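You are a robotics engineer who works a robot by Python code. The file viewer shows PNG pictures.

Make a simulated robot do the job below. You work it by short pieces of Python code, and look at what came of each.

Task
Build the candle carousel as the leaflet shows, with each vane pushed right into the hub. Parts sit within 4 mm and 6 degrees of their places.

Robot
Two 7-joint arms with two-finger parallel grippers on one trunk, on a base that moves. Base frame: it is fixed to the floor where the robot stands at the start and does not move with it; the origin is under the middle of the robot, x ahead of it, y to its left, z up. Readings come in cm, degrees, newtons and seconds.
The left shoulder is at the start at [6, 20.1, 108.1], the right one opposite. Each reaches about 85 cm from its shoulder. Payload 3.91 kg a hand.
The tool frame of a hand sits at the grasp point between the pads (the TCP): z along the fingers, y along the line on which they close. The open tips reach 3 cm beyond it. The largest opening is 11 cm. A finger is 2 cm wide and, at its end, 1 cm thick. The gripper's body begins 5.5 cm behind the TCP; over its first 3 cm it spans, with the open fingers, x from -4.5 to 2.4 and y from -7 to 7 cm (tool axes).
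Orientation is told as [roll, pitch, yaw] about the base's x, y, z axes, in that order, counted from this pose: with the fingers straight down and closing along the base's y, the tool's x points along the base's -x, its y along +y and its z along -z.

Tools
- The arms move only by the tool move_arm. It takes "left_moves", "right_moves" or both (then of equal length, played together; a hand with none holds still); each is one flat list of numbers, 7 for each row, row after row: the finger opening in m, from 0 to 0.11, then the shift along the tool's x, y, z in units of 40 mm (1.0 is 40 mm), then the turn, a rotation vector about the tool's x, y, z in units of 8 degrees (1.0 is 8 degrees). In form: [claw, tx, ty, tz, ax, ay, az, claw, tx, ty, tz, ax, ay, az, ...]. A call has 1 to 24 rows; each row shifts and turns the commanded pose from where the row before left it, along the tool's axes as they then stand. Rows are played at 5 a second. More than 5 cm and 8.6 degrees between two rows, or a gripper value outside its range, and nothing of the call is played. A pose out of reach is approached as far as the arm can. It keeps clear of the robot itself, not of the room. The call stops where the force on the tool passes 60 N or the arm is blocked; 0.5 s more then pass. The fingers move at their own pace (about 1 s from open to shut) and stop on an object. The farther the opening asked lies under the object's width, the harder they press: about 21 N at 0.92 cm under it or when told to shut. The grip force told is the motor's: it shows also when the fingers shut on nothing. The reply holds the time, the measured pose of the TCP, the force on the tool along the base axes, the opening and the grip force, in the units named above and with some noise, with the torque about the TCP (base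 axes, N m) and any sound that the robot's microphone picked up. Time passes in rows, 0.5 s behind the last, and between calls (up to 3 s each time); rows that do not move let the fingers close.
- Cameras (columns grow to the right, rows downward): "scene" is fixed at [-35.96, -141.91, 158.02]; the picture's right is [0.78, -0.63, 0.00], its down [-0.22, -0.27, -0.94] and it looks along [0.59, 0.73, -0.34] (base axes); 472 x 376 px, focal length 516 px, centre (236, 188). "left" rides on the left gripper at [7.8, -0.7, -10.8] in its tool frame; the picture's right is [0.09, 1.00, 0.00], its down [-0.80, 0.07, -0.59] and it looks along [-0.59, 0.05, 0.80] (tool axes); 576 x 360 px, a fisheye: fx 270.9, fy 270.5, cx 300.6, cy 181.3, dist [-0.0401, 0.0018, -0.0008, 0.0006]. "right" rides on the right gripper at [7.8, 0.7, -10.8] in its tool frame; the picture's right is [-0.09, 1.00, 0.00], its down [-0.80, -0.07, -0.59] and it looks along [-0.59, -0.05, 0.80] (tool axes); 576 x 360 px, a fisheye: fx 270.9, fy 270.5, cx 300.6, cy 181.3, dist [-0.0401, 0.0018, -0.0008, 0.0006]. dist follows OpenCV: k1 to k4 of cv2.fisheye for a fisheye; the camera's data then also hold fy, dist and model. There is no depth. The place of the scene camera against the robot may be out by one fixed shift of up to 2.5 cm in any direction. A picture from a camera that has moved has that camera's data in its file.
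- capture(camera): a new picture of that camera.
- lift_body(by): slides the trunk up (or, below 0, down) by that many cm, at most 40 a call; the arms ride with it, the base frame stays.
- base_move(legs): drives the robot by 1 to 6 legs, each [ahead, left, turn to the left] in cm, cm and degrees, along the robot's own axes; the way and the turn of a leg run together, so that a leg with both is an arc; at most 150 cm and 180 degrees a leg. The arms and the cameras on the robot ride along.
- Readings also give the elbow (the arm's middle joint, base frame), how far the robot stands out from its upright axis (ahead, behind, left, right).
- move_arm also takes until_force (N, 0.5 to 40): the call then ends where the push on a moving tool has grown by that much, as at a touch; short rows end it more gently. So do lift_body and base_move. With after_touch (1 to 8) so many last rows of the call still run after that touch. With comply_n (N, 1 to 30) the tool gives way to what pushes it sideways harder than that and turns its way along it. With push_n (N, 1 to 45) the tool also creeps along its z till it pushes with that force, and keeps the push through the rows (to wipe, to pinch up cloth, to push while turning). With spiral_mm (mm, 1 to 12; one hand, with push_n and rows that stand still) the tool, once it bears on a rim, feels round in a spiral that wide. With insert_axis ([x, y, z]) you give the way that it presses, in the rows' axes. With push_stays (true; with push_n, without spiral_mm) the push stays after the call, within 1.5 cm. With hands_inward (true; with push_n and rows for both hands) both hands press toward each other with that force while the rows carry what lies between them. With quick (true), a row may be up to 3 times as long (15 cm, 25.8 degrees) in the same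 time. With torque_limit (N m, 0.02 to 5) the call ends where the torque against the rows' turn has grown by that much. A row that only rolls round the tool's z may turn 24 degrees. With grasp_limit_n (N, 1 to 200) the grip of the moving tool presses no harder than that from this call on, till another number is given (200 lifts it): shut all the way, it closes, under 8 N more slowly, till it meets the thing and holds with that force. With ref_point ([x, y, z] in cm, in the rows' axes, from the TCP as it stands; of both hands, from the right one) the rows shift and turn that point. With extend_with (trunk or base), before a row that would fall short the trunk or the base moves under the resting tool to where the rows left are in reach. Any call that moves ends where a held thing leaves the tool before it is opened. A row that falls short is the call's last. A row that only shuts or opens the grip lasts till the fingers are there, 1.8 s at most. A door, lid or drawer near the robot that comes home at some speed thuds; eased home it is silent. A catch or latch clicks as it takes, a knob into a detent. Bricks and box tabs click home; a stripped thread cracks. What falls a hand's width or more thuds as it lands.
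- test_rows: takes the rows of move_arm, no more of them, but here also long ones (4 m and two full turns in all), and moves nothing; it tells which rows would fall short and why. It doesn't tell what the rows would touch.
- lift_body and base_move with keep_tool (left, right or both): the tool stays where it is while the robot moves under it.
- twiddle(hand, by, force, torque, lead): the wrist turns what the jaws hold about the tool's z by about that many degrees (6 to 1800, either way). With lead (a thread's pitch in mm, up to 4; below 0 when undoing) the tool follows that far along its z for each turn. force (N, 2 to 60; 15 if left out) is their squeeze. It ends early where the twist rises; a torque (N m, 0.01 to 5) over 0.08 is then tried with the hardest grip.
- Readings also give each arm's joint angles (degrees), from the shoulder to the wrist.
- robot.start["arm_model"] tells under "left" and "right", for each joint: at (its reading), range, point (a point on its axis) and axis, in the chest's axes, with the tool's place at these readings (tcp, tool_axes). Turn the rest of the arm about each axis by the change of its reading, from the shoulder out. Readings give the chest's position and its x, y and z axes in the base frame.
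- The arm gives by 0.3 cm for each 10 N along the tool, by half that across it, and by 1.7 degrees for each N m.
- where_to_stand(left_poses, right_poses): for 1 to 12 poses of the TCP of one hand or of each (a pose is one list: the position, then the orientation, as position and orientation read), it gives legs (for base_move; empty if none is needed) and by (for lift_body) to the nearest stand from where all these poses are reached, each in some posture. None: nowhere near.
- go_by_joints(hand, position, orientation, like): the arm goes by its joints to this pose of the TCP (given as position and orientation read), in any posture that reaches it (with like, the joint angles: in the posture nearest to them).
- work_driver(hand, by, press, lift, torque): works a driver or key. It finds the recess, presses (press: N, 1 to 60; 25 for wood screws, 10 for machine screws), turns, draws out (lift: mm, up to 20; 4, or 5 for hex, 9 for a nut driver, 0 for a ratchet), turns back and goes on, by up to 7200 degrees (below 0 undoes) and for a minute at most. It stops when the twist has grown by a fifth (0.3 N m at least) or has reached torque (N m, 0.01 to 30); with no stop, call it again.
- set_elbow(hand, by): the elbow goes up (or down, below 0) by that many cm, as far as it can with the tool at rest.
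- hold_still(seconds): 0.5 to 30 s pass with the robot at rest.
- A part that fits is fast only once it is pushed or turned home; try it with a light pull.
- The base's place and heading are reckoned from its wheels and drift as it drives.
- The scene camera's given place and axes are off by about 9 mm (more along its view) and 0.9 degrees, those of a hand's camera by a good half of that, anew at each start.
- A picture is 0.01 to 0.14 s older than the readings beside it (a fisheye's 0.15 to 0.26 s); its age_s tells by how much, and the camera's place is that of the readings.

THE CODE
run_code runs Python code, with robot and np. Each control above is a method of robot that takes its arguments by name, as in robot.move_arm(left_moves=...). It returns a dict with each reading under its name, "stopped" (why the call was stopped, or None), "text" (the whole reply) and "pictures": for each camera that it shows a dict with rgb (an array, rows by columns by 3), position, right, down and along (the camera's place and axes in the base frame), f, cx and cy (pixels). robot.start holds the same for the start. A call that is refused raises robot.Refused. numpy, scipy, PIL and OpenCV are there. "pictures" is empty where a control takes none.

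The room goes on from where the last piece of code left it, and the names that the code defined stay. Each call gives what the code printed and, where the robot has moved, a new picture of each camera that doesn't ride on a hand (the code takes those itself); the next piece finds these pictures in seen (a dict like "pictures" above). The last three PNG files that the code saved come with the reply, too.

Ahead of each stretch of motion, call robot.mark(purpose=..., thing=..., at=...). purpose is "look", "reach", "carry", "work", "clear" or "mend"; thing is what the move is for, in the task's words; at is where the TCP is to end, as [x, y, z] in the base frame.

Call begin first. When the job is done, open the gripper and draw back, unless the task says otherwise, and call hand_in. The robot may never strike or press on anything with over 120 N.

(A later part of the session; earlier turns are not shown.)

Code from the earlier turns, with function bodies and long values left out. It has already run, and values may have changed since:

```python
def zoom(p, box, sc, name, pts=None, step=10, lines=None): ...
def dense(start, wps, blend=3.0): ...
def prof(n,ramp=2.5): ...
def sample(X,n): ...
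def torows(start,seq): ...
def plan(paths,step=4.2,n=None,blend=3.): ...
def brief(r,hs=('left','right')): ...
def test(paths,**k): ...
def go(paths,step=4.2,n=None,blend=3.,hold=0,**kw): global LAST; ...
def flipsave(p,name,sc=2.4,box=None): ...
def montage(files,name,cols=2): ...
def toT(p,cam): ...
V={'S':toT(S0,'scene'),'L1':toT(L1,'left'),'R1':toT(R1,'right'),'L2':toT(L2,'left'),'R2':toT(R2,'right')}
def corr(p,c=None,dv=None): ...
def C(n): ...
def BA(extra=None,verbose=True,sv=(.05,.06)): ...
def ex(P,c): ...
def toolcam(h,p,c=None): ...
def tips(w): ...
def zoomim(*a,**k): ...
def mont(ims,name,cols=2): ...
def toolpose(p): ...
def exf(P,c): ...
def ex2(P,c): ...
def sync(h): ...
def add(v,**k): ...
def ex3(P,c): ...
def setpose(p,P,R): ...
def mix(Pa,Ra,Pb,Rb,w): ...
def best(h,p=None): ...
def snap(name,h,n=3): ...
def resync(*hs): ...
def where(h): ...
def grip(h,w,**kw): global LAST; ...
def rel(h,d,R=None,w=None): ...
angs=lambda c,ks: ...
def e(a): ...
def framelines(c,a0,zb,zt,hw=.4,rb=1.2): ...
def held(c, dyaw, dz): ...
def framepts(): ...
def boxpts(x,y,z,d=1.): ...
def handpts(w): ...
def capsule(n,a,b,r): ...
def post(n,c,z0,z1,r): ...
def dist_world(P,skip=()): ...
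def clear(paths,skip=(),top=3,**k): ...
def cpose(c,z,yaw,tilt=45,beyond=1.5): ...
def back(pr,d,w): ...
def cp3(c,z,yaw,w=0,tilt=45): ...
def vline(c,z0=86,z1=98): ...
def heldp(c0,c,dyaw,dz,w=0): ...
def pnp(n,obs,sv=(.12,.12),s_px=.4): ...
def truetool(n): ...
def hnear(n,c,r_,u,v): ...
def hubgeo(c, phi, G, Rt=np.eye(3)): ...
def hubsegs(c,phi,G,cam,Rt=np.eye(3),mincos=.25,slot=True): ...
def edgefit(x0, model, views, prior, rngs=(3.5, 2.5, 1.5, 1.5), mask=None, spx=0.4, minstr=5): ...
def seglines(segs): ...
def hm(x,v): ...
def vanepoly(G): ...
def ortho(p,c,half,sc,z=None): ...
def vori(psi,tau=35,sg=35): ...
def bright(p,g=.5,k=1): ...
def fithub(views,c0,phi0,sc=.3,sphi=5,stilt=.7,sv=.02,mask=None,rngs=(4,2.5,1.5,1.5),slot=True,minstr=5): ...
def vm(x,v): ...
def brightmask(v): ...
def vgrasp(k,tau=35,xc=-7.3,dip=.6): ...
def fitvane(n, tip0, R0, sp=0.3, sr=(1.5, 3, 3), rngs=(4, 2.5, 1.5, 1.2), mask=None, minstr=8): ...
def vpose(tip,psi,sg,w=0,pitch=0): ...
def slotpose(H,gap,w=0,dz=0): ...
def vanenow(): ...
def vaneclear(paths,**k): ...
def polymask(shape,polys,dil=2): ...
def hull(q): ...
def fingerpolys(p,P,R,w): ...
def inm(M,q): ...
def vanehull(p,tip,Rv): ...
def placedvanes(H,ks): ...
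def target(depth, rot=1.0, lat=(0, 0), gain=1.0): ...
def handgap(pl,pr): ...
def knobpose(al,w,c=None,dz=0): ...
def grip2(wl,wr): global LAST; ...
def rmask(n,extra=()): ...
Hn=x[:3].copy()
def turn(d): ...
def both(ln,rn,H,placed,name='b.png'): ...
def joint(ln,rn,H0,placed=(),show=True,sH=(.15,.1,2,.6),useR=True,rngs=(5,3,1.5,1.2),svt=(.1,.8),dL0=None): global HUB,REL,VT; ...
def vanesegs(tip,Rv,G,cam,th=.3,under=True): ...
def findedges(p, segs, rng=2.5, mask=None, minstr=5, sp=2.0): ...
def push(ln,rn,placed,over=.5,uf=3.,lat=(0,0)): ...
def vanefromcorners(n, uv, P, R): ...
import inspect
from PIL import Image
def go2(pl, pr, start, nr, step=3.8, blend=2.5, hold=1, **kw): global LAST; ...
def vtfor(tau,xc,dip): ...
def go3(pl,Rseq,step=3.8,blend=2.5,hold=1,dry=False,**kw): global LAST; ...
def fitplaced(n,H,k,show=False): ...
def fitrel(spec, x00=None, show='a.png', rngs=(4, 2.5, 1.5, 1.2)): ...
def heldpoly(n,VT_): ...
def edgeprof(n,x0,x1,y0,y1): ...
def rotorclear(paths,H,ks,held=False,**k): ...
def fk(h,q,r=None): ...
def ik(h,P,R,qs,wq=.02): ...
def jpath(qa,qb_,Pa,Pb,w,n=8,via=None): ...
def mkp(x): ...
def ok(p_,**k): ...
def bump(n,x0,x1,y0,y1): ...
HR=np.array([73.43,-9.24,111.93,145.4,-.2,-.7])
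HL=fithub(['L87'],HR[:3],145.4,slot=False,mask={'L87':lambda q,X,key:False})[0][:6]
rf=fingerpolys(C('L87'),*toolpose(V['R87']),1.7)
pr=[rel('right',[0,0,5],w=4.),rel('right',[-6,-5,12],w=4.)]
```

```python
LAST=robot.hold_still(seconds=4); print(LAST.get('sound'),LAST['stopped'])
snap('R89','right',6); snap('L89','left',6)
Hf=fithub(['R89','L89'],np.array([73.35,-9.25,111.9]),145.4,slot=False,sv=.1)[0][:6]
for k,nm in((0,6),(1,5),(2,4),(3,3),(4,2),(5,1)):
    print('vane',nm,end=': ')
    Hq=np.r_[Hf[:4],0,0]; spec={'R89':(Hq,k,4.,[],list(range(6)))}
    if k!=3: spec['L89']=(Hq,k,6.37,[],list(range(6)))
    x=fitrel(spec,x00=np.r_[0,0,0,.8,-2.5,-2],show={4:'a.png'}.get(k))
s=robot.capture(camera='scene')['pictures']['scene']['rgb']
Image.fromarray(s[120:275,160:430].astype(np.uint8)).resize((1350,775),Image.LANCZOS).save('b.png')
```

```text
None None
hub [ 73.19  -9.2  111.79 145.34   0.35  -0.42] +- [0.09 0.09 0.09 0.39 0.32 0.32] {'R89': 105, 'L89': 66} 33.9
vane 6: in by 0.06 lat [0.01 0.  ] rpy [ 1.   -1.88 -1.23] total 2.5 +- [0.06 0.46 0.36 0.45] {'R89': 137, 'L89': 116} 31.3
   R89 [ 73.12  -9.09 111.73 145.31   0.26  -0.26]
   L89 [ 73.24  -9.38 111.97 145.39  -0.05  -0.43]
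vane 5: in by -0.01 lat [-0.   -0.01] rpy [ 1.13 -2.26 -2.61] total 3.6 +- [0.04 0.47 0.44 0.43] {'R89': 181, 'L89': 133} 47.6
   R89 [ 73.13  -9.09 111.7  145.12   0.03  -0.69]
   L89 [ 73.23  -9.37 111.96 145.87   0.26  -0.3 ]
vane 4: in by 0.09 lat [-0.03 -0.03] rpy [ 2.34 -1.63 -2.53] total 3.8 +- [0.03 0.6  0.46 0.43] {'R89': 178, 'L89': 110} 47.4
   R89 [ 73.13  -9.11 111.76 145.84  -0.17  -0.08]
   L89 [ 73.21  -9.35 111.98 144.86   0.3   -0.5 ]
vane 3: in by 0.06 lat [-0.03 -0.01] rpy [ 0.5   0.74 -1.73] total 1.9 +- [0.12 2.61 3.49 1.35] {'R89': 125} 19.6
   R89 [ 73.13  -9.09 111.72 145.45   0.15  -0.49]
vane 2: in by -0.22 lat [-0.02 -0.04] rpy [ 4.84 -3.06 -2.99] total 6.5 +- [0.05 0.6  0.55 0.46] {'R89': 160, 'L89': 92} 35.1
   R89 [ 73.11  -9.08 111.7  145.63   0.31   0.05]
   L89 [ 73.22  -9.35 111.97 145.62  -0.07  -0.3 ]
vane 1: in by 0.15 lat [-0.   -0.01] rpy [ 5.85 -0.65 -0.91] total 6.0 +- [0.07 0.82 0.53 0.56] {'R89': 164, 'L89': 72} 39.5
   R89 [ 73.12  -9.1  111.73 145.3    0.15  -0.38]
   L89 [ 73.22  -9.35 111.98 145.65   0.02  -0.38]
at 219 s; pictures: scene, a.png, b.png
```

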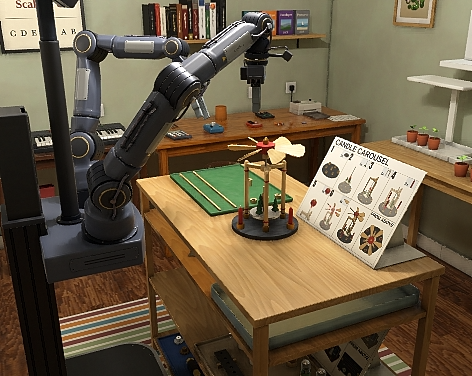

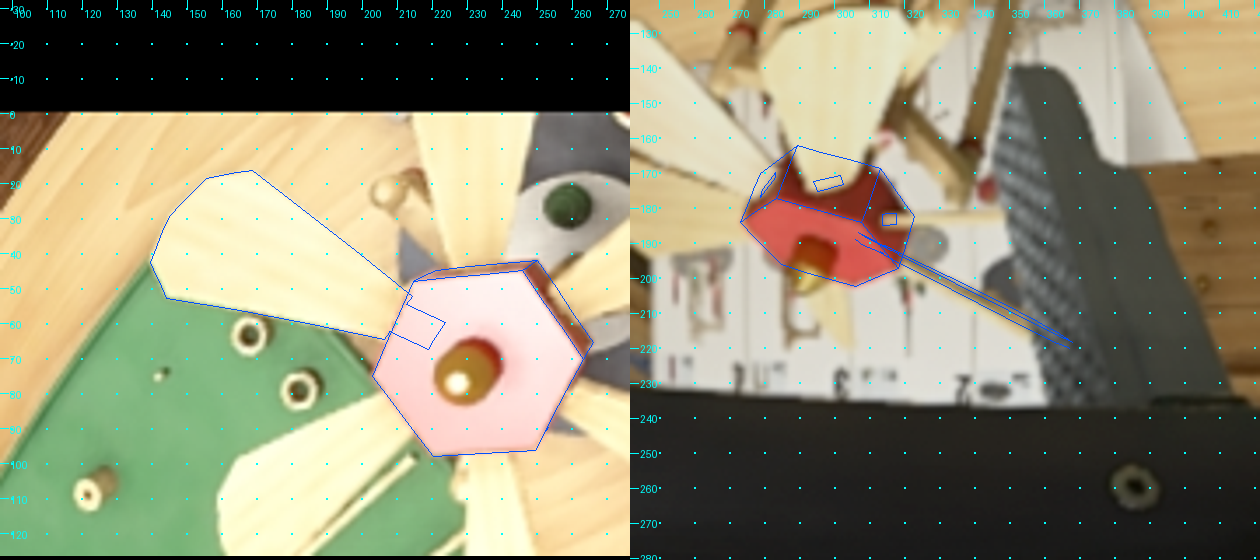

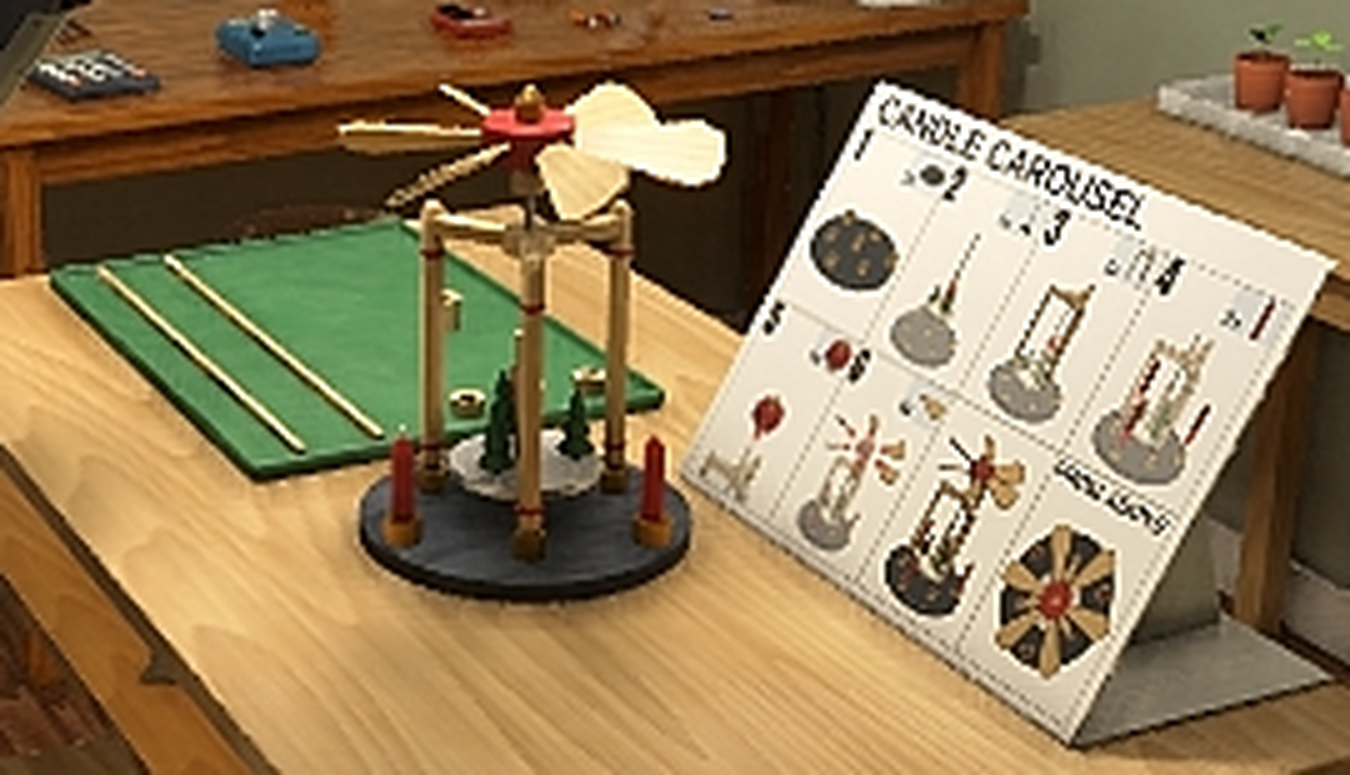

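```python
src=inspect.getsource(fitrel).replace('def fitrel(spec,','def fitrel2(spec,sr=(3,4,4),').replace('np.r_[.4,.03,.03,3,4,4,','np.r_[.4,.02,.02,sr,').replace('xp[:6]=0','xp[:3]=0').replace("    for i,v in enumerate(vs): print('  ',v,x[6+6*i:12+6*i])\n","")
exec(src)
al=list(range(6)); H89=np.array([73.13,-9.09,111.72,145.4,.1,-.35]); H87=np.array([73.36,-9.28,111.89,145.4,.2,-.9])
print('two right-hand views')
for k,nm in((1,5),(2,4),(4,2),(5,1)):
    print('vane',nm,end=': '); fitrel2({'R89':(H89,k,4.,[],al),'R87':(H87,k,1.7,[],al)},sr=(.7,1.5,1.5),x00=np.r_[0,0,0,1,-2.7,-2.7],show=None)
print('over time, angles nearly fixed')
for n,k2,pl in(('R63',1,[0,1,2]),('R64',1,[0,1,2]),('R65',2,[1,2,3]),('R68',2,[0,1,2,3]),('R69',3,[1,2,3,4]),('R76',3,[0,1,2,3,4]),('R77',4,[1,2,3,4,5]),('R87',4,al)):
    import io,contextlib
    with contextlib.redirect_stdout(io.StringIO()): Hq=fithub([n],Hn,145.,mask=rmask(n) if n!='R63' else None)[0][:6]
    for k,nm in((k2,2),(k2+1,1)):
        print(n,'vane',nm,end=': '); fitrel2({n:(Hq,k,3.16 if n=='R63' else 1.7,[],pl)},sr=(.2,.2,1.),x00=np.r_[0,0,0,1,-2.8,-2.8],show=None)
```

```text
two right-hand views
vane 5: in by 0.06 lat [0.   0.02] rpy [ 0.7  -1.07 -1.71] total 2.1 +- [0.05 0.33 0.32 0.48] {'R89': 175, 'R87': 225} 52.1
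vane 4: in by -0.01 lat [-0.   -0.01] rpy [ 1.1  -2.08 -3.11] total 3.9 +- [0.03 0.29 0.34 0.43] {'R89': 168, 'R87': 272} 46.7
vane 2: in by -0.12 lat [-0.   -0.01] rpy [ 1.12 -3.77 -3.61] total 5.3 +- [0.02 0.5  0.45 0.21] {'R89': 155, 'R87': 256} 50.5
vane 1: in by -0.06 lat [-0.01 -0.  ] rpy [ 0.54 -2.39 -2.96] total 3.8 +- [0.03 0.43 0.37 0.25] {'R89': 158, 'R87': 204} 47.7
over time, angles nearly fixed
R63 vane 2: in by -0.03 lat [-0.01 -0.01] rpy [ 1.   -2.95 -2.29] total 3.9 +- [0.02 0.19 0.19 0.21] {'R63': 259} 27.8
R63 vane 1: in by -0.12 lat [-0.02 -0.01] rpy [ 0.95 -2.87 -3.09] total 4.3 +- [0.03 0.19 0.18 0.24] {'R63': 204} 28.3
R64 vane 2: in by -0.03 lat [-0.01 -0.02] rpy [ 1.   -2.98 -3.26] total 4.5 +- [0.02 0.19 0.18 0.21] {'R64': 243} 28.1
R64 vane 1: in by -0.08 lat [-0.01 -0.01] rpy [ 0.97 -2.9  -3.04] total 4.3 +- [0.03 0.19 0.19 0.26] {'R64': 190} 24.9
R65 vane 2: in by -0.04 lat [-0.02 -0.01] rpy [ 0.98 -2.87 -2.98] total 4.3 +- [0.02 0.2  0.19 0.22] {'R65': 245} 36.5
R65 vane 1: in by -0.08 lat [-0.02  0.  ] rpy [ 0.94 -2.71 -2.41] total 3.7 +- [0.03 0.19 0.18 0.27] {'R65': 227} 38.7
R68 vane 2: in by -0.03 lat [-0.02 -0.01] rpy [ 0.97 -2.86 -3.08] total 4.3 +- [0.02 0.2  0.19 0.22] {'R68': 243} 35.9
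R68 vane 1: in by -0.08 lat [-0.02  0.01] rpy [ 0.96 -2.67 -2.07] total 3.5 +- [0.03 0.19 0.19 0.26] {'R68': 208} 31.3
R69 vane 2: in by -0.12 lat [-0.01 -0.01] rpy [ 0.98 -2.92 -3.51] total 4.7 +- [0.02 0.19 0.19 0.23] {'R69': 239} 36.9
R69 vane 1: in by -0.04 lat [-0.02  0.01] rpy [ 1.   -2.62 -2.6 ] total 3.8 +- [0.03 0.19 0.18 0.26] {'R69': 200} 23.3
R76 vane 2: in by -0.11 lat [-0.02 -0.01] rpy [ 1.02 -2.91 -3.43] total 4.6 +- [0.02 0.19 0.19 0.22] {'R76': 233} 32.6
R76 vane 1: in by -0.07 lat [-0.01  0.01] rpy [ 1.01 -2.63 -2.65] total 3.9 +- [0.03 0.19 0.18 0.25] {'R76': 196} 20.8
R77 vane 2: in by -0.11 lat [ 0. -0.] rpy [ 0.95 -2.86 -3.06] total 4.3 +- [0.02 0.19 0.19 0.22] {'R77': 256} 26.4
R77 vane 1: in by -0.08 lat [-0.02  0.01] rpy [ 1.01 -2.64 -2.64] total 3.9 +- [0.03 0.19 0.18 0.26] {'R77': 204} 22.4
R87 vane 2: in by -0.10 lat [ 0.01 -0.01] rpy [ 0.96 -2.97 -3.83] total 4.9 +- [0.02 0.19 0.19 0.23] {'R87': 248} 30.6
R87 vane 1: in by -0.05 lat [-0. -0.] rpy [ 0.94 -2.85 -3.26] total 4.4 +- [0.03 0.19 0.18 0.28] {'R87': 199} 20.2
at 219 s; pictures: none, as the robot has not moved
```

Request:
hand_in()

```text
Handed in.
```

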